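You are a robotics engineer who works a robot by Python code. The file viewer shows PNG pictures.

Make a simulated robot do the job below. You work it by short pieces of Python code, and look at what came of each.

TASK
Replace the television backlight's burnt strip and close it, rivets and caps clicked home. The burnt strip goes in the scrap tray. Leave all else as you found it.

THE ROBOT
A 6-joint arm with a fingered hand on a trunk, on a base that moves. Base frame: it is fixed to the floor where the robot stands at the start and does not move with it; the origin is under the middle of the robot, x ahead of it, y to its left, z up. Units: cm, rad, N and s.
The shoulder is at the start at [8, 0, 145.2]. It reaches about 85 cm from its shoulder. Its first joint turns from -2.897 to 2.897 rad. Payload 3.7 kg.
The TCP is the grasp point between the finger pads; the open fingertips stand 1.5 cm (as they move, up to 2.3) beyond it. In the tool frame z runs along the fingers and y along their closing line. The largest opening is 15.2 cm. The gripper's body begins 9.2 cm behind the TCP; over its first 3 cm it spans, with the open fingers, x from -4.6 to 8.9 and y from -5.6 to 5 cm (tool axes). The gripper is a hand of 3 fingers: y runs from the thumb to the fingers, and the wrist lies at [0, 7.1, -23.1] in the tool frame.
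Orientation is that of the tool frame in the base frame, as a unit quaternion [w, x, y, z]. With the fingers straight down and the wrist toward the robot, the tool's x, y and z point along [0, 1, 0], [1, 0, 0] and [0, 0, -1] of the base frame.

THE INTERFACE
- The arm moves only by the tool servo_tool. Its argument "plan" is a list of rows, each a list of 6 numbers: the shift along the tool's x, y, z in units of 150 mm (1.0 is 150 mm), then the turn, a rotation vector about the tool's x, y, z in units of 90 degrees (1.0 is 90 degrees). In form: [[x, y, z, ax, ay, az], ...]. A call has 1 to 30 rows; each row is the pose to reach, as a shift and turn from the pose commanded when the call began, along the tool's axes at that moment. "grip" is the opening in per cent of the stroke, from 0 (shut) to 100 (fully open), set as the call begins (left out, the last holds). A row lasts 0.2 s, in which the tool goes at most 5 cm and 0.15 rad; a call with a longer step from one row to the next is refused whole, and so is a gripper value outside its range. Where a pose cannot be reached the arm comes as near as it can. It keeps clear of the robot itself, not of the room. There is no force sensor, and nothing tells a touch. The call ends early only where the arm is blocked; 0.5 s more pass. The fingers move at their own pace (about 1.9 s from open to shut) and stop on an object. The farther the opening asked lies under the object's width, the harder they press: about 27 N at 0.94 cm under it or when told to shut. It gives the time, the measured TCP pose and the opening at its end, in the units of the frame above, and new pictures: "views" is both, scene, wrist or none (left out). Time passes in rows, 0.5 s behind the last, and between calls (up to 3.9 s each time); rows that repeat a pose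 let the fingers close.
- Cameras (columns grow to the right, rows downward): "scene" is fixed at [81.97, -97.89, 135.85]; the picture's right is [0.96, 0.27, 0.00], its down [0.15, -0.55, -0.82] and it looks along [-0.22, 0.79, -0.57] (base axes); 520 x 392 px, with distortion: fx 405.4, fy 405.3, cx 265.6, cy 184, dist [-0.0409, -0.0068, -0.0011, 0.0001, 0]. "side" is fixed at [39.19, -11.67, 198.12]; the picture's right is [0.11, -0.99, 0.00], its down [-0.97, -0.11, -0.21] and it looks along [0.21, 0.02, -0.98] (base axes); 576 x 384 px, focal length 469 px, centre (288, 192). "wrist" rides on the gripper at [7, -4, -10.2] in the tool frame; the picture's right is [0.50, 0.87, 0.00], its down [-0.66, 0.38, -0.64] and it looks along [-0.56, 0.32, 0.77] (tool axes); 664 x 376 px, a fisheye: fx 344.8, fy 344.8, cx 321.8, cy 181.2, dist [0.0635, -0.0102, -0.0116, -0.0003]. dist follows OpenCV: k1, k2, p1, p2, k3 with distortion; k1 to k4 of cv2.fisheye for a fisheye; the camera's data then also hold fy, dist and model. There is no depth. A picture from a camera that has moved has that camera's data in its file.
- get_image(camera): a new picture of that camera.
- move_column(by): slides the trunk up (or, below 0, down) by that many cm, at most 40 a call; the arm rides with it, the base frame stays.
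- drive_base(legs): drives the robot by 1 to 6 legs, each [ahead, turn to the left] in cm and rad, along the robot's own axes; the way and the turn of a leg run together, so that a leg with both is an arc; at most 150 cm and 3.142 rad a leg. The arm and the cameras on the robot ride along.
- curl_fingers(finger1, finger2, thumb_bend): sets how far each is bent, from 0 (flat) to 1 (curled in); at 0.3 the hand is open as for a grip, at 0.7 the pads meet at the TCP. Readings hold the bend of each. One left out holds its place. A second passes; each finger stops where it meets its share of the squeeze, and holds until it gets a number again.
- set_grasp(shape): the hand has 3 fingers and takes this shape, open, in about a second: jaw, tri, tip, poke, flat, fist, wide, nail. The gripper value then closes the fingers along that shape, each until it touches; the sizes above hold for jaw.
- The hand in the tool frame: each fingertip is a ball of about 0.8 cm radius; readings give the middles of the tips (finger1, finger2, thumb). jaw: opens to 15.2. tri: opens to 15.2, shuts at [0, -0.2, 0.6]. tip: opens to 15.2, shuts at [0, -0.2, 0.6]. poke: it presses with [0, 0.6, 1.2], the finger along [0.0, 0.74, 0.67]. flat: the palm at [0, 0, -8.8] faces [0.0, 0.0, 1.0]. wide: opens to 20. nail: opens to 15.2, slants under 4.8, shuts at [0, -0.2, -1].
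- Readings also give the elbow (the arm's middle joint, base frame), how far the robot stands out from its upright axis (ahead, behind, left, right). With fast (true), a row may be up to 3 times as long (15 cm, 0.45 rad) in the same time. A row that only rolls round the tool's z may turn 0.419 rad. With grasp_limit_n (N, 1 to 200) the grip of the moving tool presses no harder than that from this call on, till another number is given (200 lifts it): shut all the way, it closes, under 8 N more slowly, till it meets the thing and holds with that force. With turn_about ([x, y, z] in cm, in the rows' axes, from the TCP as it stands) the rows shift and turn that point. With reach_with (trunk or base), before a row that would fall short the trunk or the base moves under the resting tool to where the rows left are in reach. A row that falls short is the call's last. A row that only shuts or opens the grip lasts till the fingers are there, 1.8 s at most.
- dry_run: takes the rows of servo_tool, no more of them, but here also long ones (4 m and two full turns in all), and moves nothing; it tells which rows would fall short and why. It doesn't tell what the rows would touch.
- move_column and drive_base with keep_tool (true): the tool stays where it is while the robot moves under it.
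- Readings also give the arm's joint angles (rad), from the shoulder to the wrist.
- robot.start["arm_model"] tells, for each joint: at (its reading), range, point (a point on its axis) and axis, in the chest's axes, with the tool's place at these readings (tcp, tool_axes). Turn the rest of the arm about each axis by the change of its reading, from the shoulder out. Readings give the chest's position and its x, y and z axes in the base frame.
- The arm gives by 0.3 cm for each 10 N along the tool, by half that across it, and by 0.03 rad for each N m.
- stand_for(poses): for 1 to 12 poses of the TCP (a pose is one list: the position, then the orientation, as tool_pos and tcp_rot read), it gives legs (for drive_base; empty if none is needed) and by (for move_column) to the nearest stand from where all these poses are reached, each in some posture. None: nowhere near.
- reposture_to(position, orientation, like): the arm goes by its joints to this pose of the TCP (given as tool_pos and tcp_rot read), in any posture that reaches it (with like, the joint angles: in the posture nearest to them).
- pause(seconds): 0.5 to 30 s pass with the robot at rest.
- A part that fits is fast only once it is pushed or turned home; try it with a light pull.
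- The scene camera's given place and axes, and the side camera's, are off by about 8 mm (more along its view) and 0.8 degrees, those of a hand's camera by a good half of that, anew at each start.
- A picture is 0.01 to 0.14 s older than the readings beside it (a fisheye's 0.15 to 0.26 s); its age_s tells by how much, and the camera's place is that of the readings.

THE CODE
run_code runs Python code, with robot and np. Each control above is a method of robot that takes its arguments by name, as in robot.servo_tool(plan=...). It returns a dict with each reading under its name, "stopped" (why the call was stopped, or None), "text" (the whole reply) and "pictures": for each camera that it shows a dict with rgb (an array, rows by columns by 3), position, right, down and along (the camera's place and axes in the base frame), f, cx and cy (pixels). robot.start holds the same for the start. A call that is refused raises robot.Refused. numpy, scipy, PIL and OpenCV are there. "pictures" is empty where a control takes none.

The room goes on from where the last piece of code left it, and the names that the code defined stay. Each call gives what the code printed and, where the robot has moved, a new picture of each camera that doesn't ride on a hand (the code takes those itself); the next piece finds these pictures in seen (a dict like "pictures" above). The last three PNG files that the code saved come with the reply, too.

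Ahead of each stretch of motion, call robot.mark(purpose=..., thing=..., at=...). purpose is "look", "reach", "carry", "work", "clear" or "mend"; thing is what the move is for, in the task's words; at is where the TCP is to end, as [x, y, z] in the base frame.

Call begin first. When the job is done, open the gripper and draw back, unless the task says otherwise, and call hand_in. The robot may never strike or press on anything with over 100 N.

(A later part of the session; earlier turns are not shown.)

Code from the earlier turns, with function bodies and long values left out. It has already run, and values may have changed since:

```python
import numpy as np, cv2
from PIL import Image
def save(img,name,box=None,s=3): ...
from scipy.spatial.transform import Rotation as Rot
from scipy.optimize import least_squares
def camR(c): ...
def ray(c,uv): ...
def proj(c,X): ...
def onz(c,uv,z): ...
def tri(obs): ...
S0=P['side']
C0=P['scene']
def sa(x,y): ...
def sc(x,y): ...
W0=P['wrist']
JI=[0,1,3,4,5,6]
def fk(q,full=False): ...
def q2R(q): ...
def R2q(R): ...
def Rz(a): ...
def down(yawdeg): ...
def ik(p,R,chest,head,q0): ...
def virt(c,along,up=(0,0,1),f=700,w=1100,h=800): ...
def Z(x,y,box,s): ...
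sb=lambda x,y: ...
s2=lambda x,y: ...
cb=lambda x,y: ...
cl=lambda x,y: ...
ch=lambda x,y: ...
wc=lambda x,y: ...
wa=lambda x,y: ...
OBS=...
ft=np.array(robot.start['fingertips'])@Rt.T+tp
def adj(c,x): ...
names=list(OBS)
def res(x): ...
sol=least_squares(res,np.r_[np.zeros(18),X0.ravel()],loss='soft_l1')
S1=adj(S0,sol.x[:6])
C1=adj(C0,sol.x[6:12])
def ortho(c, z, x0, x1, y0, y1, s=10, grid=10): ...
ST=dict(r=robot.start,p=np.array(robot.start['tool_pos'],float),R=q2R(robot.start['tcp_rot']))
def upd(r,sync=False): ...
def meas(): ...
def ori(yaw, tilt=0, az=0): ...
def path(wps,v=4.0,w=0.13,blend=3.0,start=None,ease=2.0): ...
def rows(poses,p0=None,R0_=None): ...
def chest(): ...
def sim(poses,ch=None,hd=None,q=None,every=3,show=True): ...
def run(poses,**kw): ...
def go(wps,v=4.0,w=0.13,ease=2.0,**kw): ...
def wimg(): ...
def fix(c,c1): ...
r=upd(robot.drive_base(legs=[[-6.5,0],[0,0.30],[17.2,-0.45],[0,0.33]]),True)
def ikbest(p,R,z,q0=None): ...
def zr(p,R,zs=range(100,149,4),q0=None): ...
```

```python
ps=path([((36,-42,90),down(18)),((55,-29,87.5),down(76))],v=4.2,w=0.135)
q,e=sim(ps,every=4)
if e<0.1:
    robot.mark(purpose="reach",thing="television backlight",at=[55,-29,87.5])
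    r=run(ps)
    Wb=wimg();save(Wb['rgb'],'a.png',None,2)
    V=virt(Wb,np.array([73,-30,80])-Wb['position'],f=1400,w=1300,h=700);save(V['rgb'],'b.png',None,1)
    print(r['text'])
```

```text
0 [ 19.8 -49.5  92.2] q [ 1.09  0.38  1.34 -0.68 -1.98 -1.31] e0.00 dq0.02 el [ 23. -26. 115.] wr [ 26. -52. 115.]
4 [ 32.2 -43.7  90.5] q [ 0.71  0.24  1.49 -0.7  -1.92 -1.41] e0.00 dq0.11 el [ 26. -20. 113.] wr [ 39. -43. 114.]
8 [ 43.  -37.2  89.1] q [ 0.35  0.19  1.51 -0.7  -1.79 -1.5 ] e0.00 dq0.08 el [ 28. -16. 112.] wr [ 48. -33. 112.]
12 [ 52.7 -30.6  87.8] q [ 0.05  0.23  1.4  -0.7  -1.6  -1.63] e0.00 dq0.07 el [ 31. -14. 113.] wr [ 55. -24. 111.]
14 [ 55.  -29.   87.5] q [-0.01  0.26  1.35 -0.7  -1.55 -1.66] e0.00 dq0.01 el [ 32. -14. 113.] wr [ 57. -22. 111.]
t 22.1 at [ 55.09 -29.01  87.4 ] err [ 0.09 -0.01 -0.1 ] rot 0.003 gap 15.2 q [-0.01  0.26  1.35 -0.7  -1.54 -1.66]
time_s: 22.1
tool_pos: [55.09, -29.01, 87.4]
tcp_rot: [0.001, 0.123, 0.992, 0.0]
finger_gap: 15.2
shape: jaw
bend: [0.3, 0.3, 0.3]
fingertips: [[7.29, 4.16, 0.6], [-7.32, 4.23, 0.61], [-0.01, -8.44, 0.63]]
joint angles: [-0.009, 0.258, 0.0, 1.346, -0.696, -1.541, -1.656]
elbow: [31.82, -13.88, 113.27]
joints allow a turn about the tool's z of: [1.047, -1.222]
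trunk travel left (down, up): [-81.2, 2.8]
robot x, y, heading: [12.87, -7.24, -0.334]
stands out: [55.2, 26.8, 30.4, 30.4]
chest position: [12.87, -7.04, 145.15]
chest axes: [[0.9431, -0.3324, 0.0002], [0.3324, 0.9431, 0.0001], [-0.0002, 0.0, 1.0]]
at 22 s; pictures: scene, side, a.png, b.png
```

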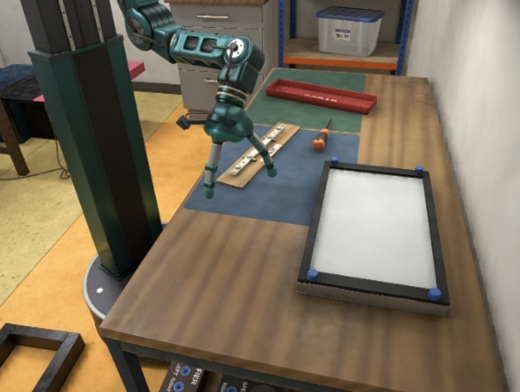

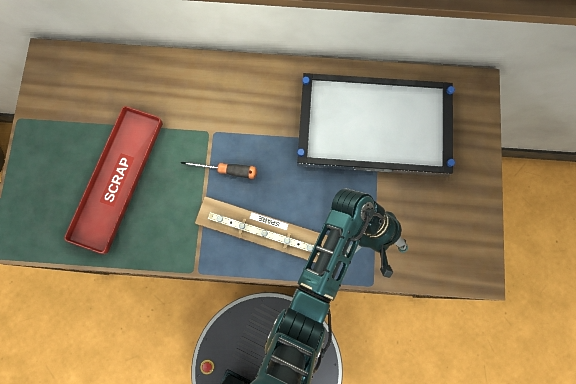

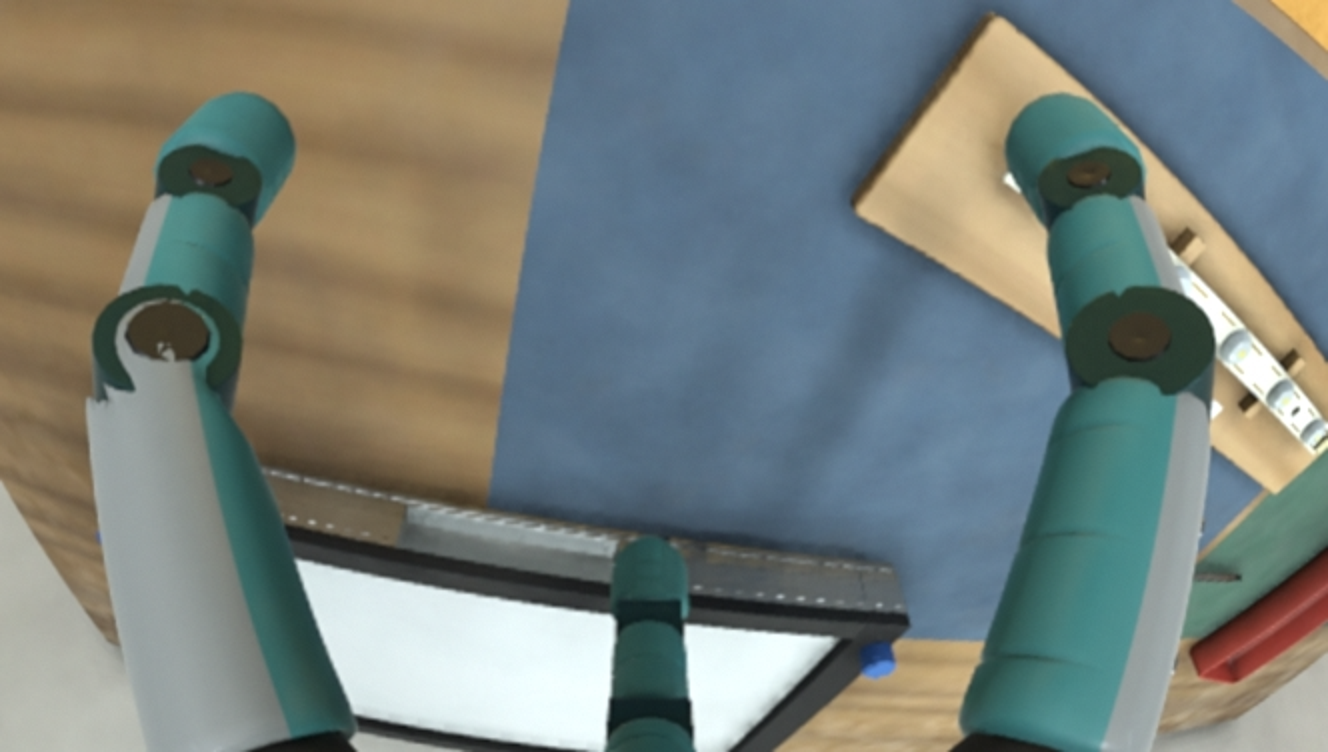

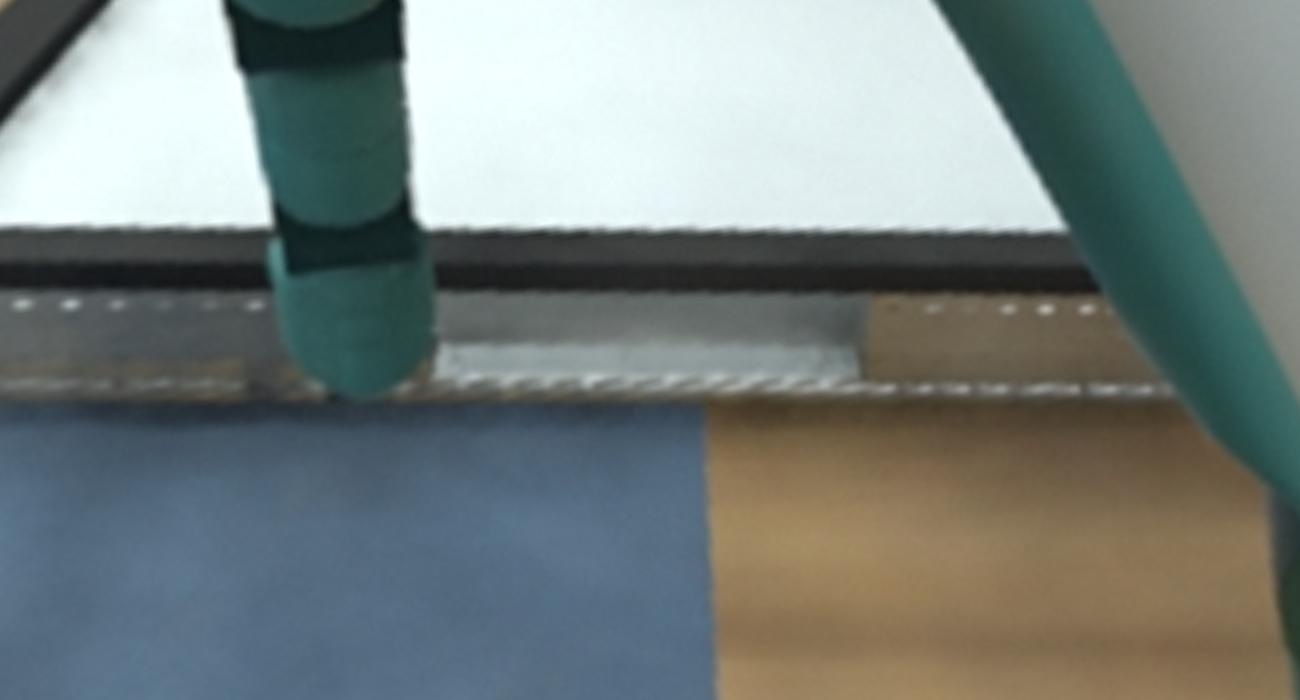

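```python
def avg(cam,n=6):
    cs=[robot.get_image(camera=cam)['pictures'][cam] for i in range(n)]
    c=dict(cs[-1]);c['rgb']=np.mean([x['rgb'].astype(float) for x in cs],0).round().astype(np.uint8)
    c['sd']=np.std([x['rgb'].astype(float) for x in cs],0).mean()
    c['tp'],c['tR']=meas();c['r']=ST['r'];return c
Wb=avg('wrist');print(Wb['sd'])
def gam(im,g=0.55): return (255*(im/255.)**g).astype(np.uint8)
save(gam(Wb['rgb'][::-1,::-1]),'a.png',(664-470,376-350,664-330,376-260),9)
save(gam(Wb['rgb'][::-1,::-1]),'b.png',(664-270,376-305,664-130,376-215),9)
Cb=fix(avg('scene'),C1);print(Cb['rgb'].shape)
save(gam(Cb['rgb']),'c.png',(290,255,460,325),8)
```

```text
3.0910161963524936
(392, 520, 3)
at 22 s; pictures: a.png, b.png, c.png
```

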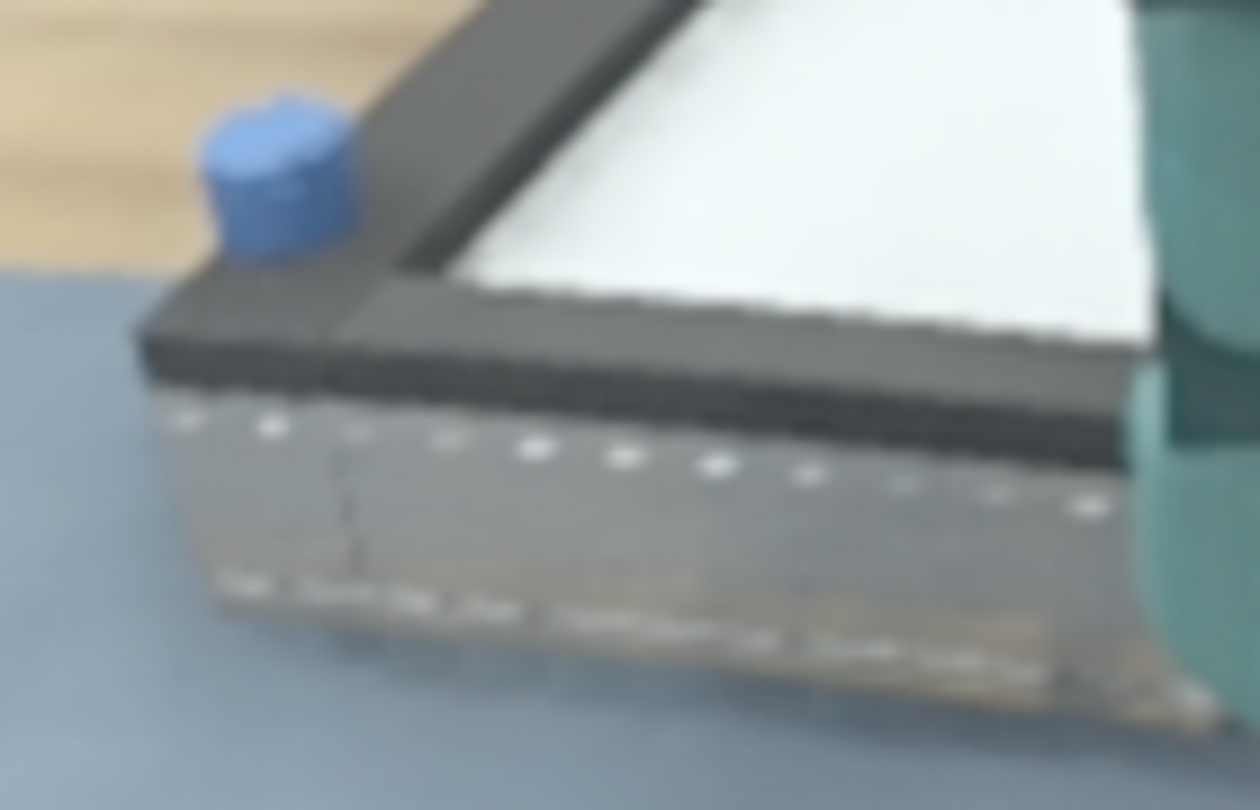

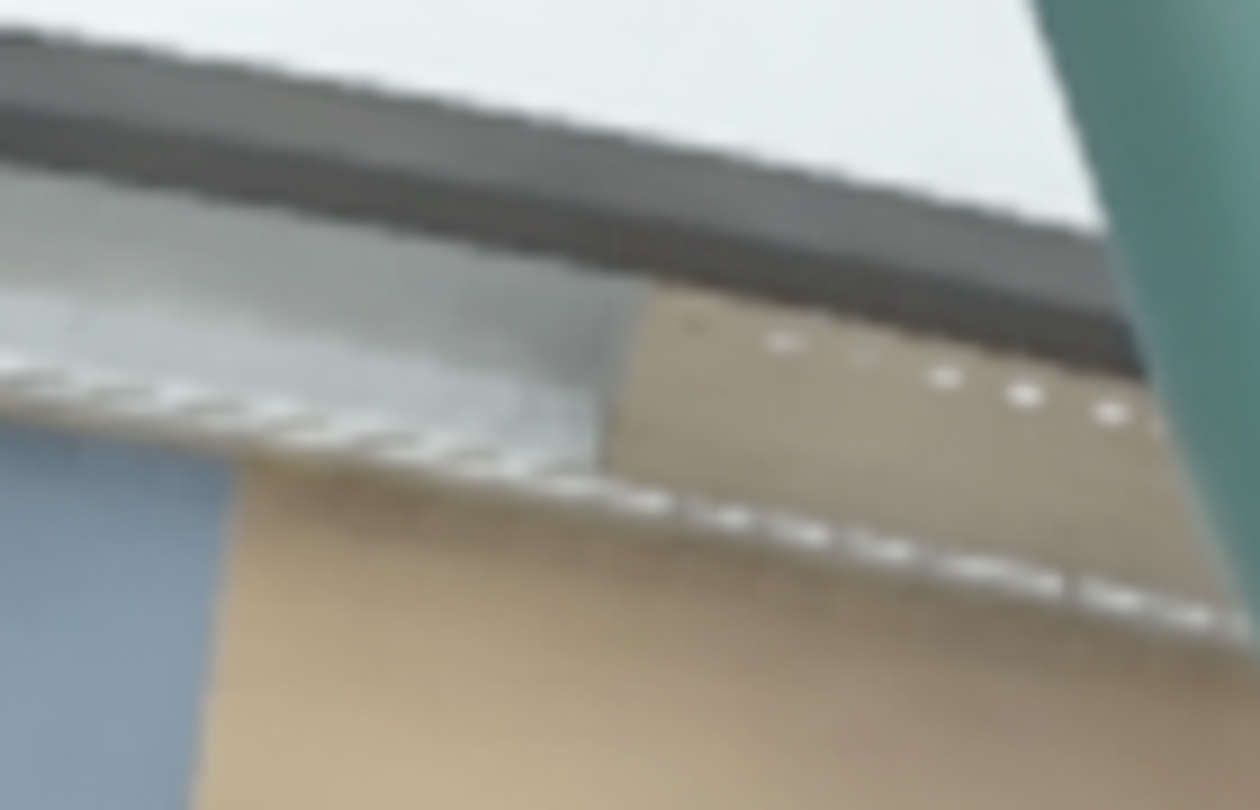

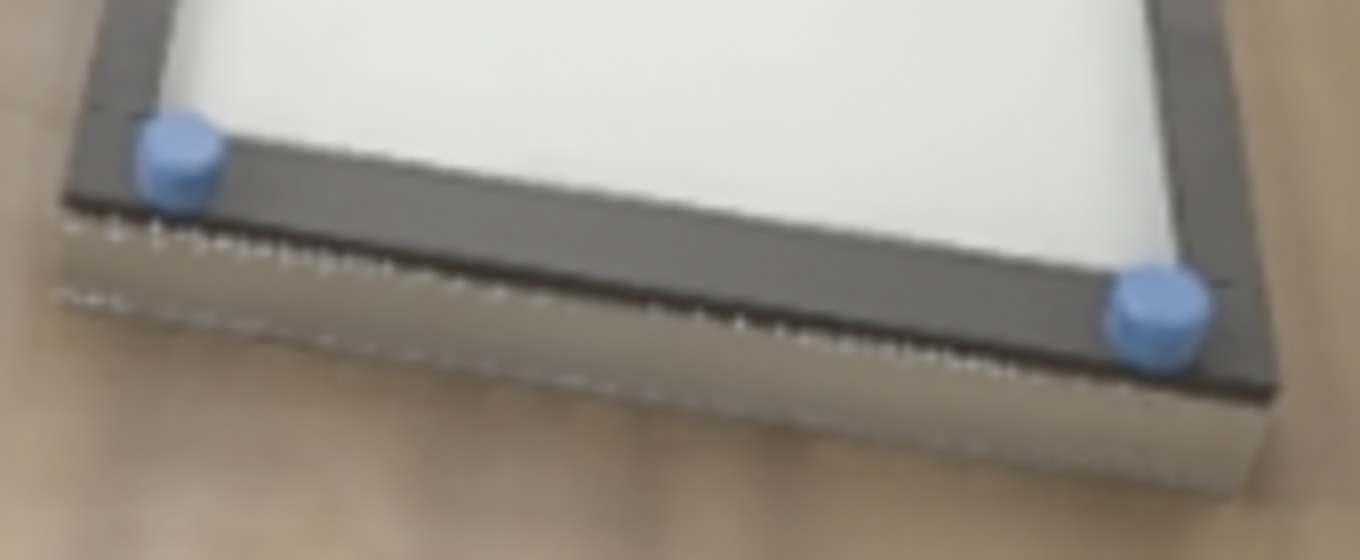

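```python
Sb=fix(avg('side'),S1)
ps=path([((71.5,-21,91),down(122))],v=4.0,w=0.135)
q,e=sim(ps,every=4)
zr((73.6,-20.6,83.2),down(122));zr((64,-12.7,83.2),down(122));zr((66.5,-3.4,83.6),down(140));zr((67,-41.7,83.6),down(125));zr((85.3,-3.1,83.6),down(165))
if e<0.1:
    robot.mark(purpose="reach",thing="television backlight",at=[73.6,-20.6,83.2])
    r=run(ps,grip=35)
    Wc=avg('wrist');save(Wc['rgb'],'a.png',None,2)
    print(r['text'])
    r=upd(robot.move_column(by=-23,keep_tool=True),True)
    print(r['text'])
```

```text
0 [ 55.7 -28.7  87.6] q [-0.02  0.27  1.34 -0.69 -1.53 -1.68] e0.00 dq0.02 el [ 32. -14. 113.] wr [ 57. -22. 111.]
4 [ 66.  -23.7  89.8] q [-0.17  0.45  1.14 -0.64 -1.3  -1.94] e0.00 dq0.07 el [ 38. -13. 116.] wr [ 64. -17. 113.]
7 [ 71.5 -21.   91. ] q [-0.23  0.58  0.96 -0.59 -1.13 -2.09] e0.00 dq0.03 el [ 42. -12. 119.] wr [ 68. -15. 114.]
[ 73.6 -20.6  83.2] z 100 140 q [-0.24  1.08  1.45 -0.59 -1.98 -2.62] [-0.24  0.74  0.53 -0.69 -0.93 -1.9 ] elbow [ 52. -13.  87.]
[ 64.  -12.7  83.2] z 116 148 q [-0.41  0.54  1.91 -0.67 -1.98 -2.47] [-0.41  0.39  0.87 -0.73 -1.02 -1.73] elbow [41. -8. 88.]
[66.5 -3.4 83.6] z 112 148 q [-0.6   0.67  1.85 -0.61 -1.99 -2.59] [-0.6   0.48  0.72 -0.74 -0.9  -1.8 ] elbow [44. -4. 87.]
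[ 67.  -41.7  83.6] z 100 140 q [ 0.21  1.09  1.43 -0.27 -1.86 -2.9 ] [ 0.21  0.75  0.53 -0.42 -0.67 -2.48] elbow [ 48. -26.  87.]
[85.3 -3.1 83.6] z 100 120 q [-0.48  1.38  0.71 -0.26 -1.43 -2.79] [-0.48  1.13  0.51 -0.31 -1.   -2.65] elbow [54. -5. 97.]
t 24.3 at [ 71.45 -20.83  91.05] err [-0.05  0.17  0.05] rot 0.002 gap 5.16 q [-0.23  0.58  0.95 -0.59 -1.13 -2.09]
time_s: 24.3
tool_pos: [71.45, -20.83, 91.05]
tcp_rot: [-0.001, -0.275, 0.961, 0.0]
finger_gap: 5.16
shape: jaw
bend: [0.61, 0.61, 0.55]
fingertips: [[2.27, 1.3, 0.42], [-2.32, 1.27, 0.48], [-0.02, -3.41, 0.54]]
joint angles: [-0.232, 0.579, 0.0, 0.955, -0.593, -1.134, -2.089]
elbow: [41.93, -12.01, 118.53]
joints allow a turn about the tool's z of: [0.524, -0.698]
trunk travel left (down, up): [-81.2, 2.8]
robot x, y, heading: [12.87, -7.24, -0.334]
stands out: [66.5, 26.8, 30.4, 30.4]
chest position: [12.79, -6.98, 145.09]
chest axes: [[0.9431, -0.3324, -0.0001], [0.3324, 0.9431, -0.0002], [0.0002, 0.0001, 1.0]]
time_s: 28.1
tool_pos: [71.52, -20.87, 91.15]
tcp_rot: [0.0, -0.275, 0.961, 0.0]
finger_gap: 5.29
shape: jaw
bend: [0.56, 0.56, 0.56]
fingertips: [[3.08, 1.68, 0.63], [-2.99, 1.74, 0.59], [-0.1, -3.49, 0.53]]
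joint angles: [-0.23, 0.742, 0.0, 1.546, -0.543, -1.775, -2.491]
elbow: [45.79, -12.46, 99.51]
trunk travel left (down, up): [-58.2, 25.8]
robot x, y, heading: [12.87, -7.24, -0.334]
stands out: [66.5, 26.8, 30.4, 30.4]
chest position: [12.81, -7.02, 122.44]
chest axes: [[0.9431, -0.3324, -0.0001], [0.3324, 0.9431, 0.0], [0.0001, 0.0, 1.0]]
at 28 s; pictures: scene, side, a.png
```

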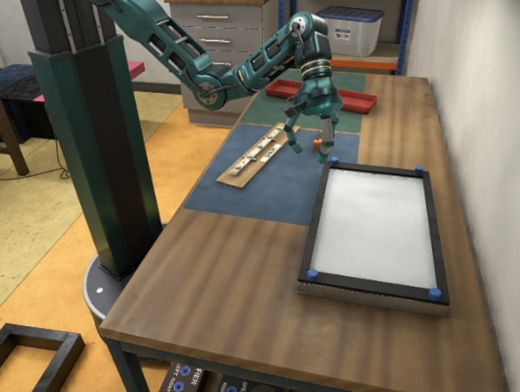

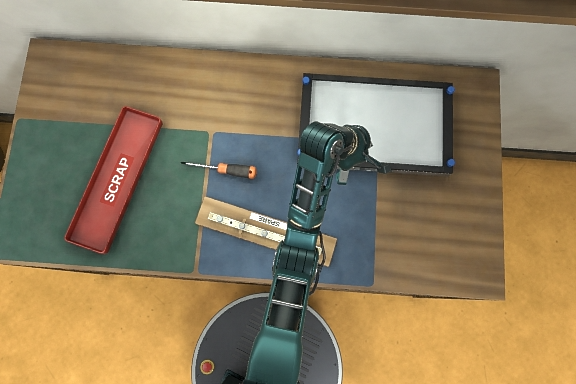

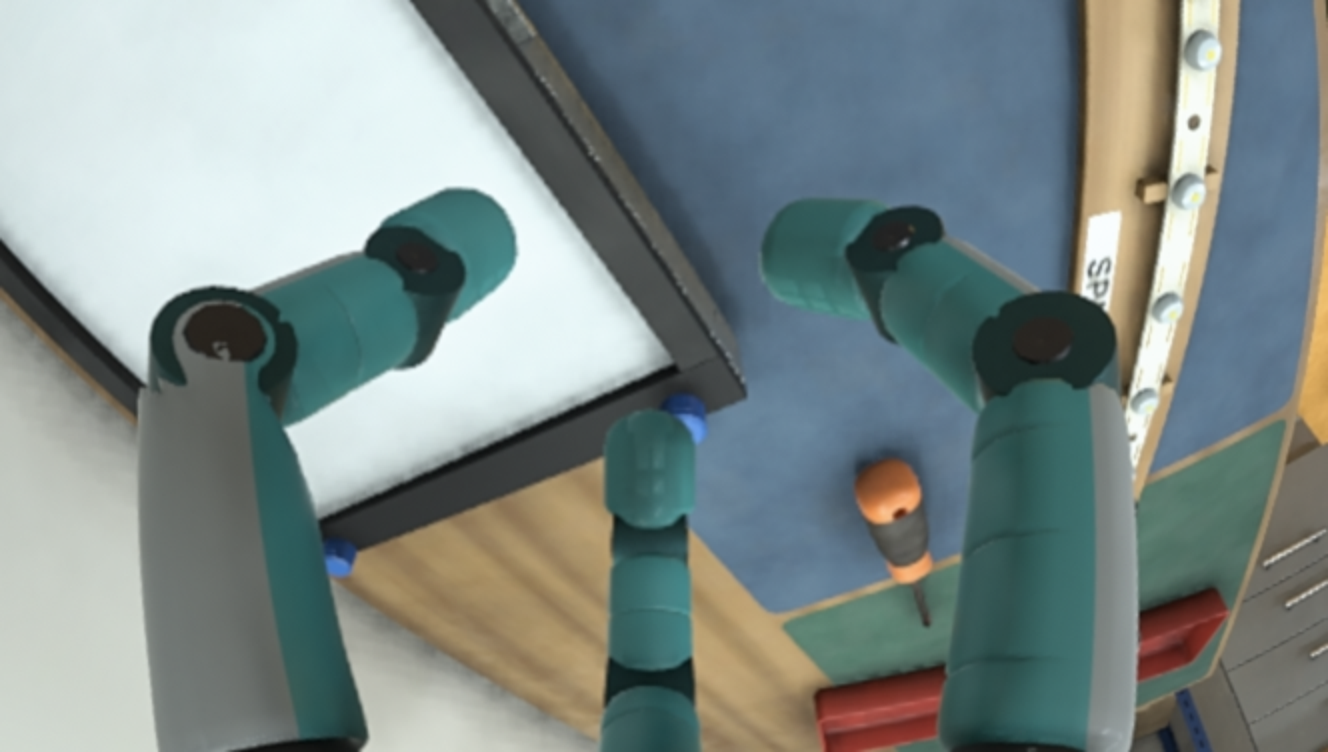

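```python
Wd=avg('wrist');Cd=fix(avg('scene'),C1);Sd=fix(avg('side'),S1)
def mosaic(items,name,r=12,s=12,cols=4,g=0.7):
    tiles=[]
    for lab,c,uv in items:
        u,v=int(round(uv[0])),int(round(uv[1]))
        im=np.pad(c['rgb'],((60,60),(60,60),(0,0)))
        if not(-30<u<c['rgb'].shape[1]+30 and -30<v<c['rgb'].shape[0]+30): continue
        t=gam(im[v+60-r:v+61+r,u+60-r:u+61+r],g);t=cv2.resize(t,None,fx=s,fy=s,interpolation=cv2.INTER_CUBIC)
        cx=int((uv[0]-u+r+.5)*s);cy=int((uv[1]-v+r+.5)*s)
        cv2.drawMarker(t,(cx,cy),(255,0,0),cv2.MARKER_CROSS,10,1)
        cv2.putText(t,'%s %.1f,%.1f'%(lab,uv[0],uv[1]),(3,14),0,.45,(255,0,255),1)
        t[-1]=0;t[:,-1]=0;tiles.append(t)
    while len(tiles)%cols: tiles.append(np.zeros_like(tiles[0]))
    Image.fromarray(np.vstack([np.hstack(tiles[i:i+cols]) for i in range(0,len(tiles),cols)])).save(name)
XP={n:p for n,p in zip(names,sol.x[18:].reshape(-1,3))}
XP['matA']=np.array([79.9,13.0,78.1]);XP['inNL']=np.array([74.15,-12.75,81.9])
it=[]
for n in ('frNL','inNL','capNL','cardC','cardD','cardA','hole1'): it.append((n,Wb,proj(Wb,XP[n])[0]))
for n in ('frNL','inNL','capFL','hole2','tip','trayB','trayC','capNL','cardB'): it.append((n,Wd,proj(Wd,XP[n])[0]))
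mosaic(it,'a.png')
save(Wd['rgb'],'b.png',None,2)
```

```text
at 28 s; pictures: a.png, b.png
```

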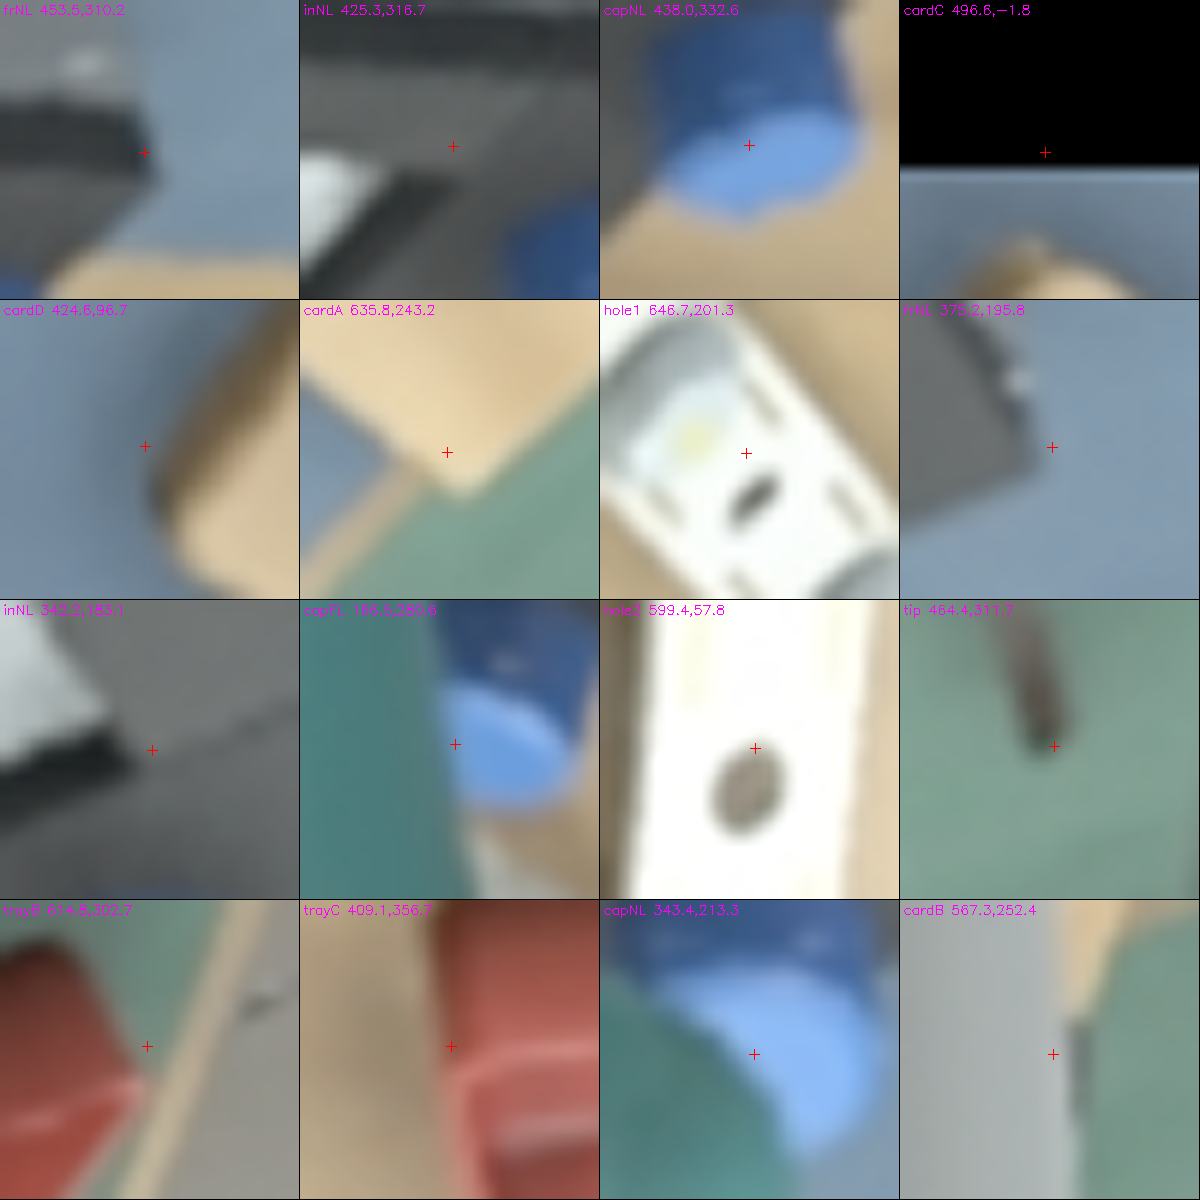

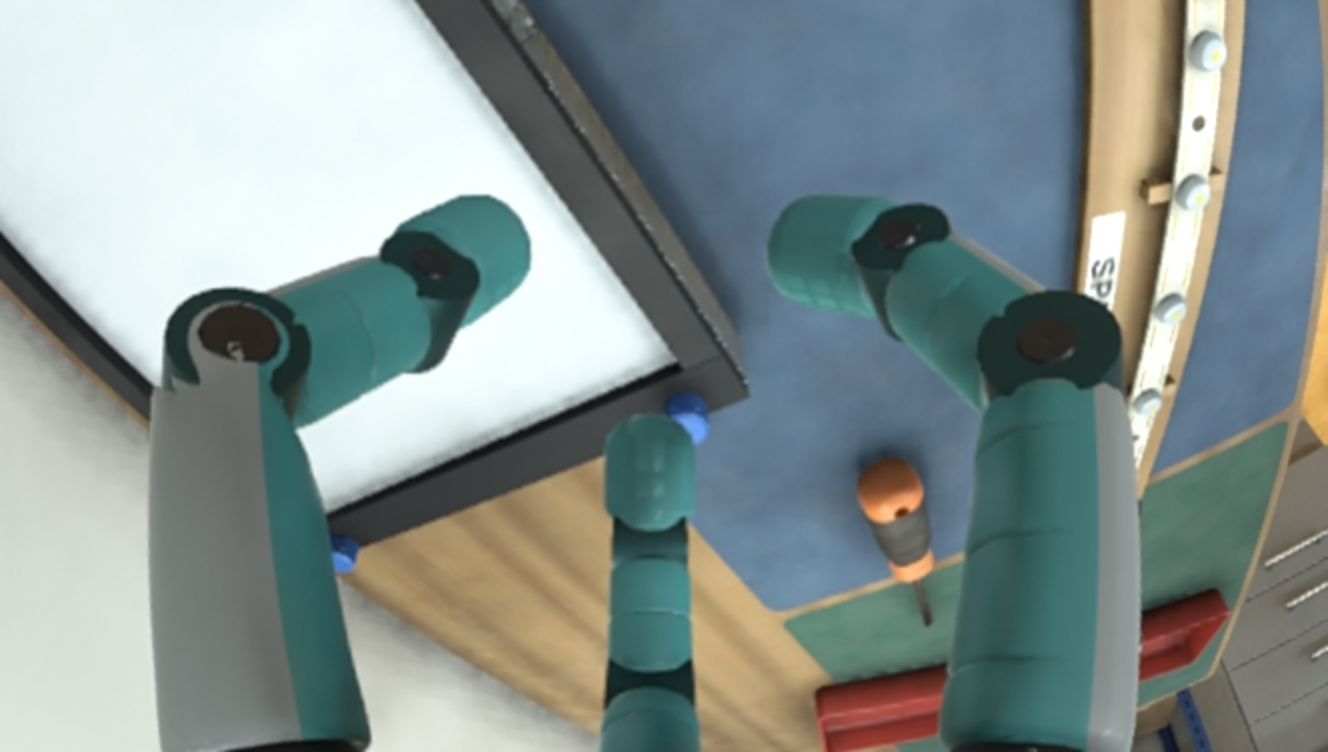

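```python
VIEW={'S':S0,'C':C0,'W':W0,'Wb':Wb,'Wd':Wd}
def addo(n,v,d,sig=0.7):
    OBS.setdefault(n,{})[v]=tuple(proj(VIEW[v],XP[n])[0]+d)
for n,d in dict(frNL=(1.3,2.3),inNL=(.75,2.75),capNL=(.9,1.5),cardC=(1.1,8.5),cardD=(2.1,6.8),cardA=(1.5,4.2),hole1=(.75,4.1)).items(): addo(n,'Wb',d)
for n,d in dict(frNL=(-.75,2.3),inNL=(-1.2,1.5),hole2=(-.6,3.5),trayB=(0,3.5),trayC=(0,2.4)).items(): addo(n,'Wd',d)
OBS['inNL']['C']=sc(302,158)
def wadj(c,m,e=None):
    R=camR(c).T;d=dict(c)
    Rn=R@Rot.from_rotvec(m[3:]).as_matrix();p=c['position']+R@m[:3]
    if e is not None: Rn=Rot.from_rotvec(e[3:]).as_matrix()@Rn;p=p+e[:3]
    d['position']=p;d['right'],d['down'],d['along']=Rn.T
    return d
FT=[('C',ft[0],ch(498,712) if False else (99.2,142.0)),('C',ft[1],(54.6,176.6)),('C',ft[2],(29.2,150.6)),('S',ft[0],(370.25,374.75))]
LEVEL=[['capNL','capFL','capFR','capNR'],['frNL','frFL','frFR','frNR','inNL'],['tabNR','tabFL'],['cardA','cardB','cardC','cardD'],['trayA','trayB','trayC','trayD'],['hole1','hole2']]
def BA():
    global S1,C1,MW,XP
    nm=list(OBS);wv=[k for k in VIEW if k[0]=='W'];nw=len(wv)
    def cs_(x):
        cs={'S':adj(S0,x[:6]),'C':adj(C0,x[6:12])}
        for i,k in enumerate(wv): cs[k]=wadj(VIEW[k],x[12:18],x[18+6*i:24+6*i])
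        return cs
    def res(x,show=False):
        cs=cs_(x);X=x[18+6*nw:].reshape(-1,3);r=[]
        for k in cs:
            ii=[i for i,n in enumerate(nm) if k in OBS[n]]
            if not ii: continue
            e=proj(cs[k],X[ii])-np.array([OBS[nm[i]][k] for i in ii])
            if show: print(k,'rms %.2f'%np.sqrt((e**2).mean()),[(nm[i],ee.round(1).tolist()) for i,ee in zip(ii,e) if np.abs(ee).max()>1])
            r+=list(e.ravel()/0.5)
        for k,p,uv in FT: r+=list((proj(cs[k],p)[0]-uv)/1.5)
        for i,s in enumerate((1,1,.5)): r+=list(x[6*i:6*i+3]/(0.6*s))+list(x[6*i+3:6*i+6]/(0.01*s))
        for i in range(nw): r+=list(x[18+6*i:21+6*i]/0.05)+list(x[21+6*i:24+6*i]/0.0012)
        for g in LEVEL:
            zz=X[[nm.index(n) for n in g],2];r+=list((zz-zz.mean())/0.03)
        return np.array(r)
    X0=np.array([XP[n] if n in XP else tri([(VIEW[k],v) for k,v in OBS[n].items()])[0] for n in nm])
    s=least_squares(res,np.r_[np.zeros(18+6*nw),X0.ravel()],loss='soft_l1',x_scale='jac')
    res(s.x,True);print(s.x[:18].reshape(3,6)*[1,1,1,57.3,57.3,57.3])
    cov=np.linalg.inv(s.jac.T@s.jac);sd=np.sqrt(np.diag(cov));print('sd mount',sd[12:18]*[1,1,1,57.3,57.3,57.3])
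    S1=adj(S0,s.x[:6]);C1=adj(C0,s.x[6:12]);MW=s.x[12:18].copy()
    for n,p,d in zip(nm,s.x[18+6*nw:].reshape(-1,3),sd[18+6*nw:].reshape(-1,3)): XP[n]=p;print(n,p,d,end=' | ')
BA()
```

```text
S rms 0.21 []
C rms 0.25 []
W rms 0.39 [('cardC', [1.1, 0.3])]
Wb rms 0.17 []
Wd rms 0.11 []
[[ 0.39 -0.07  0.14  0.13 -0.18 -0.27]
 [ 0.4   0.06 -0.95 -0.26  0.98 -0.12]
 [-0.08  0.   -0.26  0.47 -0.38 -0.03]]
sd mount [0.13 0.18 0.18 0.18 0.18 0.17]
capNL [ 75.21 -11.06  82.93] [0.17 0.17 0.23] | capFL [ 95.2  -10.42  82.93] [0.23 0.25 0.23] | capFR [ 96.4  -48.78  82.93] [0.25 0.25 0.23] | capNR [ 76.44 -49.4   82.93] [0.21 0.21 0.23] | frNL [ 72.75 -10.35  81.68] [0.14 0.15 0.23] | frFL [97.7  -9.55 81.69] [0.24 0.25 0.23] | frFR [ 98.95 -49.5   81.69] [0.26 0.27 0.23] | frNR [ 74.06 -50.29  81.69] [0.2  0.2  0.23] | tabNR [ 43.7  -65.67  77.7 ] [0.21 0.19 0.24] | tabFL [102.47  68.39  77.71] [0.42 0.5  0.24] | cardA [61.92 12.8  78.52] [0.16 0.22 0.23] | cardB [54.83 14.22 78.51] [0.18 0.2  0.23] | cardC [ 47.38 -20.94  78.5 ] [0.1  0.08 0.23] | cardD [ 54.58 -22.42  78.51] [0.12 0.1  0.23] | hole1 [55.71  4.92 79.55] [0.13 0.18 0.23] | hole2 [ 51.92 -12.78  79.56] [0.14 0.11 0.23] | tip [70.43 20.44 78.41] [0.22 0.26 0.31] | ampL [ 49.71 -54.06  48.19] [0.2  0.18 0.33] | ampR [ 49.77 -57.98  48.25] [0.2  0.19 0.33] | spk [ 61.4  -55.76  48.11] [0.21 0.2  0.33] | trayA [46.79 45.59 80.75] [0.29 0.33 0.27] | trayB [44.85 34.71 80.76] [0.24 0.28 0.27] | trayC [81.11 26.22 80.75] [0.24 0.28 0.27] | trayD [83.6  37.2  80.75] [0.33 0.33 0.27] | inNL [ 74.45 -12.81  81.69] [0.15 0.15 0.23] |
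at 28 s; pictures: none, as the robot has not moved
```

```python
def W(n=4): return wadj(avg('wrist',n),MW)
def fing(r=None):
    r=r or ST['r'];p,R=np.array(r['tool_pos']),q2R(r['tcp_rot']);f=np.array(r['fingertips'])
    print('bend',r['bend'],'tips tool',f.tolist(),'\n world',(f@R.T+p).round(2).tolist());return f@R.T+p
TV=dict(c=np.array([85.865,-29.92,0]),a=np.radians(1.84))
def tv(x,y,z): return TV['c']+Rz(TV['a'])@np.array([x,y,z])
g=tv(-11.17,10,82.62)
robot.mark(purpose="reach",thing="television backlight",at=g.tolist())
r=go([(g+[0,0,2.5],down(121.84)),(g,None)],v=2.5);fing()
We=W();save(We['rgb'],'a.png',None,2)
```

```text
t 29.6 at [ 74.41 -20.03  82.68] err [0.03 0.25 0.06] rot 0.004 gap 5.29 q [-0.25  0.71  1.25 -0.54 -1.5  -2.31]
bend [0.56, 0.56, 0.56] tips tool [[3.08, 1.68, 0.63], [-2.99, 1.74, 0.59], [-0.1, -3.49, 0.53]] 
 world [[70.91, -20.23, 82.04], [76.03, -16.97, 82.1], [76.34, -22.94, 82.15]]
at 30 s; pictures: scene, side, a.png
```

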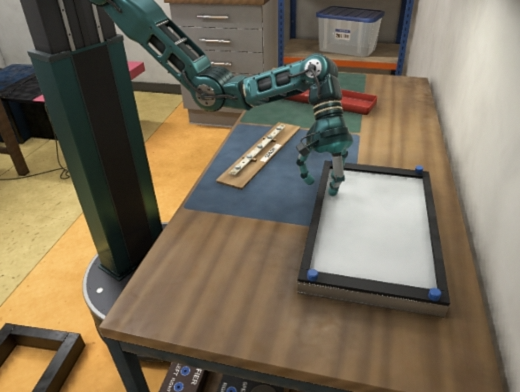

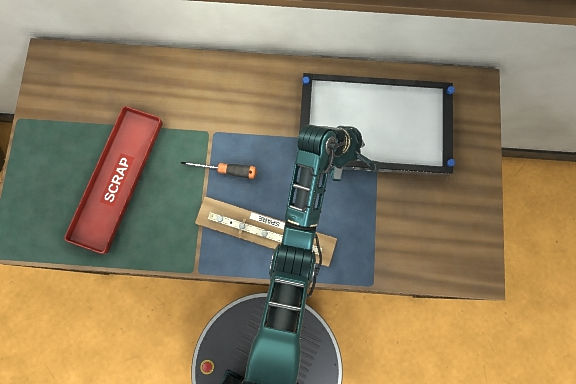

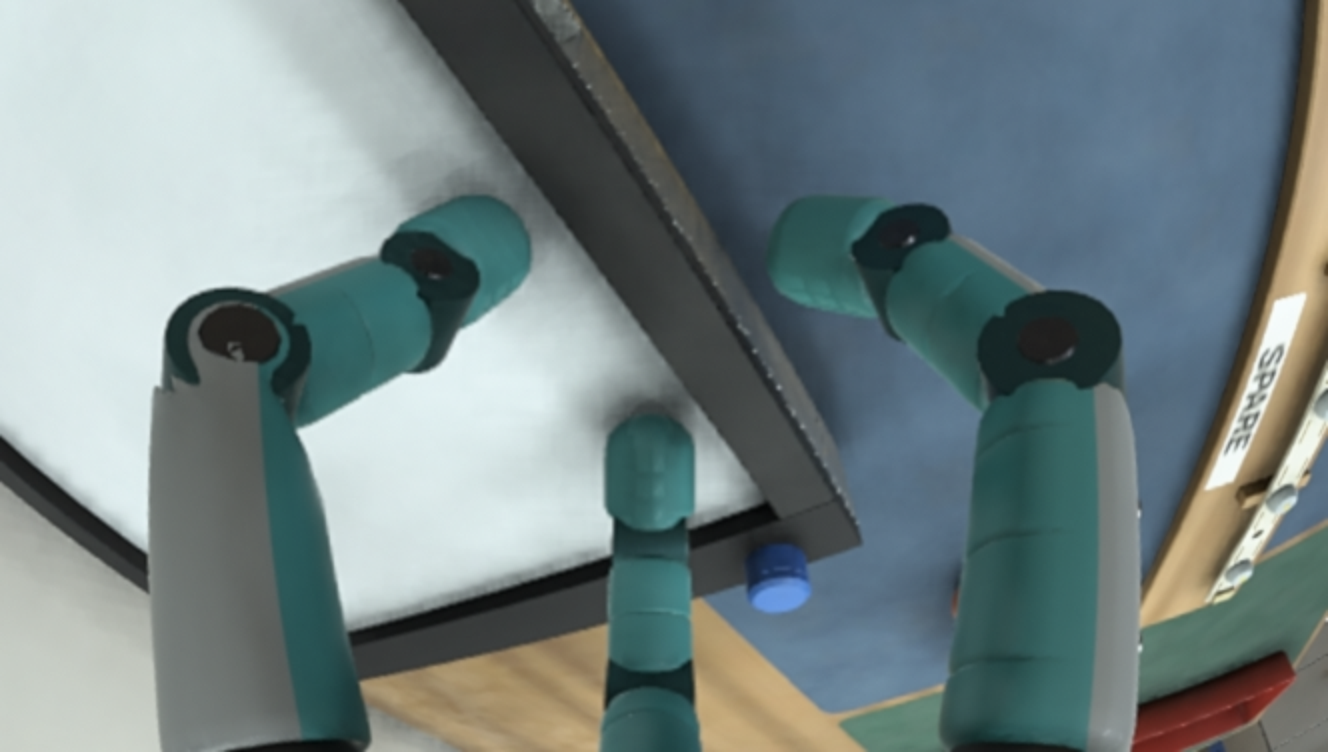

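```python
We=avg('wrist');VIEW['We']=We;Wt=wadj(We,MW)
mosaic([(n,Wt,proj(Wt,XP[n])[0]) for n in ('frNL','inNL','capNL','hole1','cardA','trayB')],'a.png',r=18,s=10,cols=3)
```

```text
at 30 s; pictures: a.png
```

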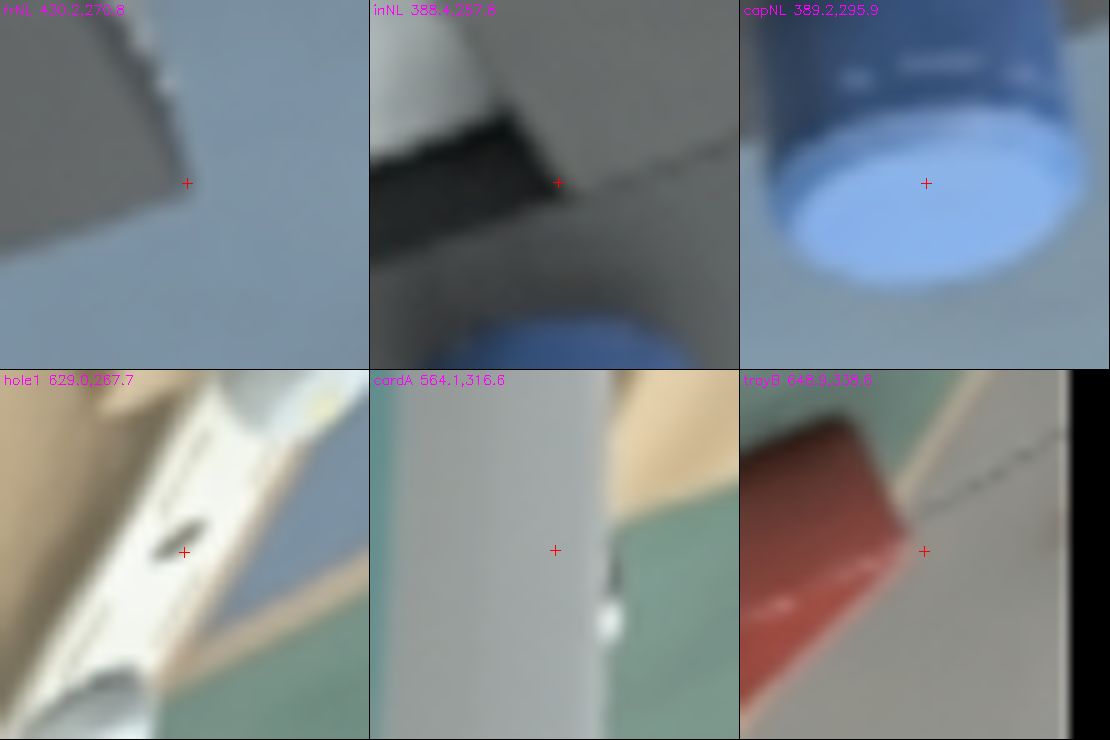

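```python
def addw(n,v,d): OBS.setdefault(n,{})[v]=tuple(proj(wadj(VIEW[v],MW),XP[n])[0]+d)
for n,d in dict(frNL=(.3,1.1),inNL=(1.0,1.6),capNL=(.3,2.4),hole1=(-.5,-1.1),trayB=(-1.2,-1)).items(): addw(n,'We',d)
BA();print()
ST['p']=meas()[0].copy()
zt=XP['frNL'][2];g=ST['p'].copy();g[2]=zt-0.6+1.4-0.03;print(g)
r=run([(g,ST['R'])]*2,grip=0);fing()
robot.mark(purpose="work",thing="draw the television backlight nearer",at=(g+[-9.87,7.92,0]).tolist())
Sx0=avg('side',3);Cx0=avg('scene',3)
dirn=np.array([-9.87,7.92,0]);dirn/=np.linalg.norm(dirn)
r=go([(g+1.3*dirn,None)],v=0.6);fing()
Cx1=avg('scene',3);Wx=W();save(Wx['rgb'],'a.png',None,1.5)
save(np.hstack([Cx0['rgb'][140:330,280:470],Cx1['rgb'][140:330,280:470]]),'b.png',None,3)
save(np.clip(np.abs(Cx1['rgb'].astype(int)-Cx0['rgb'])*3,0,255).astype(np.uint8),'c.png',(260,100,470,330),3)
```

```text
S rms 0.23 []
C rms 0.25 []
W rms 0.46 [('cardC', [1.3, 0.4])]
Wb rms 0.25 []
Wd rms 0.25 []
We rms 0.25 []
[[ 0.35 -0.12  0.21  0.15 -0.2  -0.21]
 [ 0.36  0.14 -0.87 -0.26  0.89 -0.08]
 [-0.07 -0.05 -0.23  0.28 -0.26  0.01]]
sd mount [0.12 0.17 0.18 0.15 0.17 0.17]
capNL [ 75.18 -11.01  83.07] [0.13 0.15 0.22] | capFL [ 95.16 -10.37  83.07] [0.21 0.23 0.22] | capFR [ 96.39 -48.71  83.08] [0.23 0.24 0.22] | capNR [ 76.44 -49.36  83.07] [0.19 0.2  0.22] | frNL [ 72.7  -10.34  81.79] [0.13 0.14 0.22] | frFL [97.66 -9.48 81.8 ] [0.22 0.24 0.22] | frFR [ 98.95 -49.42  81.8 ] [0.24 0.26 0.22] | frNR [ 74.07 -50.25  81.8 ] [0.19 0.19 0.22] | tabNR [ 43.76 -65.65  77.79] [0.2  0.18 0.23] | tabFL [102.39  68.48  77.8 ] [0.41 0.48 0.23] | cardA [61.9  12.84 78.58] [0.16 0.22 0.22] | cardB [54.79 14.25 78.58] [0.18 0.2  0.22] | cardC [ 47.39 -20.94  78.56] [0.11 0.08 0.22] | cardD [ 54.57 -22.41  78.58] [0.11 0.1  0.22] | hole1 [55.68  4.9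  79.6 ] [0.13 0.14 0.22] | hole2 [ 51.93 -12.73  79.6 ] [0.13 0.1  0.23] | tip [70.39 20.48 78.5 ] [0.21 0.25 0.31] | ampL [ 49.82 -54.07  48.35] [0.19 0.18 0.31] | ampR [ 49.88 -57.98  48.42] [0.19 0.18 0.31] | spk [ 61.49 -55.76  48.31] [0.2  0.19 0.31] | trayA [46.72 45.6  80.85] [0.29 0.32 0.25] | trayB [44.84 34.73 80.85] [0.22 0.27 0.25] | trayC [81.06 26.29 80.85] [0.22 0.27 0.25] | trayD [83.54 37.25 80.85] [0.32 0.31 0.25] | inNL [ 74.38 -12.79  81.81] [0.13 0.14 0.22] | 
[ 74.41 -20.03  82.56]
t 30.5 at [ 74.33 -20.32  82.69] err [-0.08 -0.29  0.13] rot 0.011 gap 3.74 q [-0.25  0.71  1.26 -0.54 -1.5  -2.31]
bend [0.61, 0.6, 0.6] tips tool [[2.32, 1.24, 0.64], [-2.39, 1.34, 0.58], [-0.02, -2.78, 0.51]] 
 world [[71.71, -20.5, 82.03], [75.66, -17.92, 82.11], [75.82, -22.67, 82.21]]
t 32.0 at [ 74.16 -19.6   82.91] err [ 0.76 -0.38  0.35] rot 0.027 gap 0.45 q [-0.26  0.68  1.32 -0.55 -1.52 -2.31]
bend [0.63, 0.65, 0.7] tips tool [[1.79, 1.17, 0.66], [-1.28, 0.78, 0.93], [0.03, -1.52, 1.01]] 
 world [[72.04, -19.56, 82.2], [74.86, -18.27, 81.99], [74.96, -20.92, 81.93]]
at 32 s; pictures: scene, side, a.png, b.png, c.png
```

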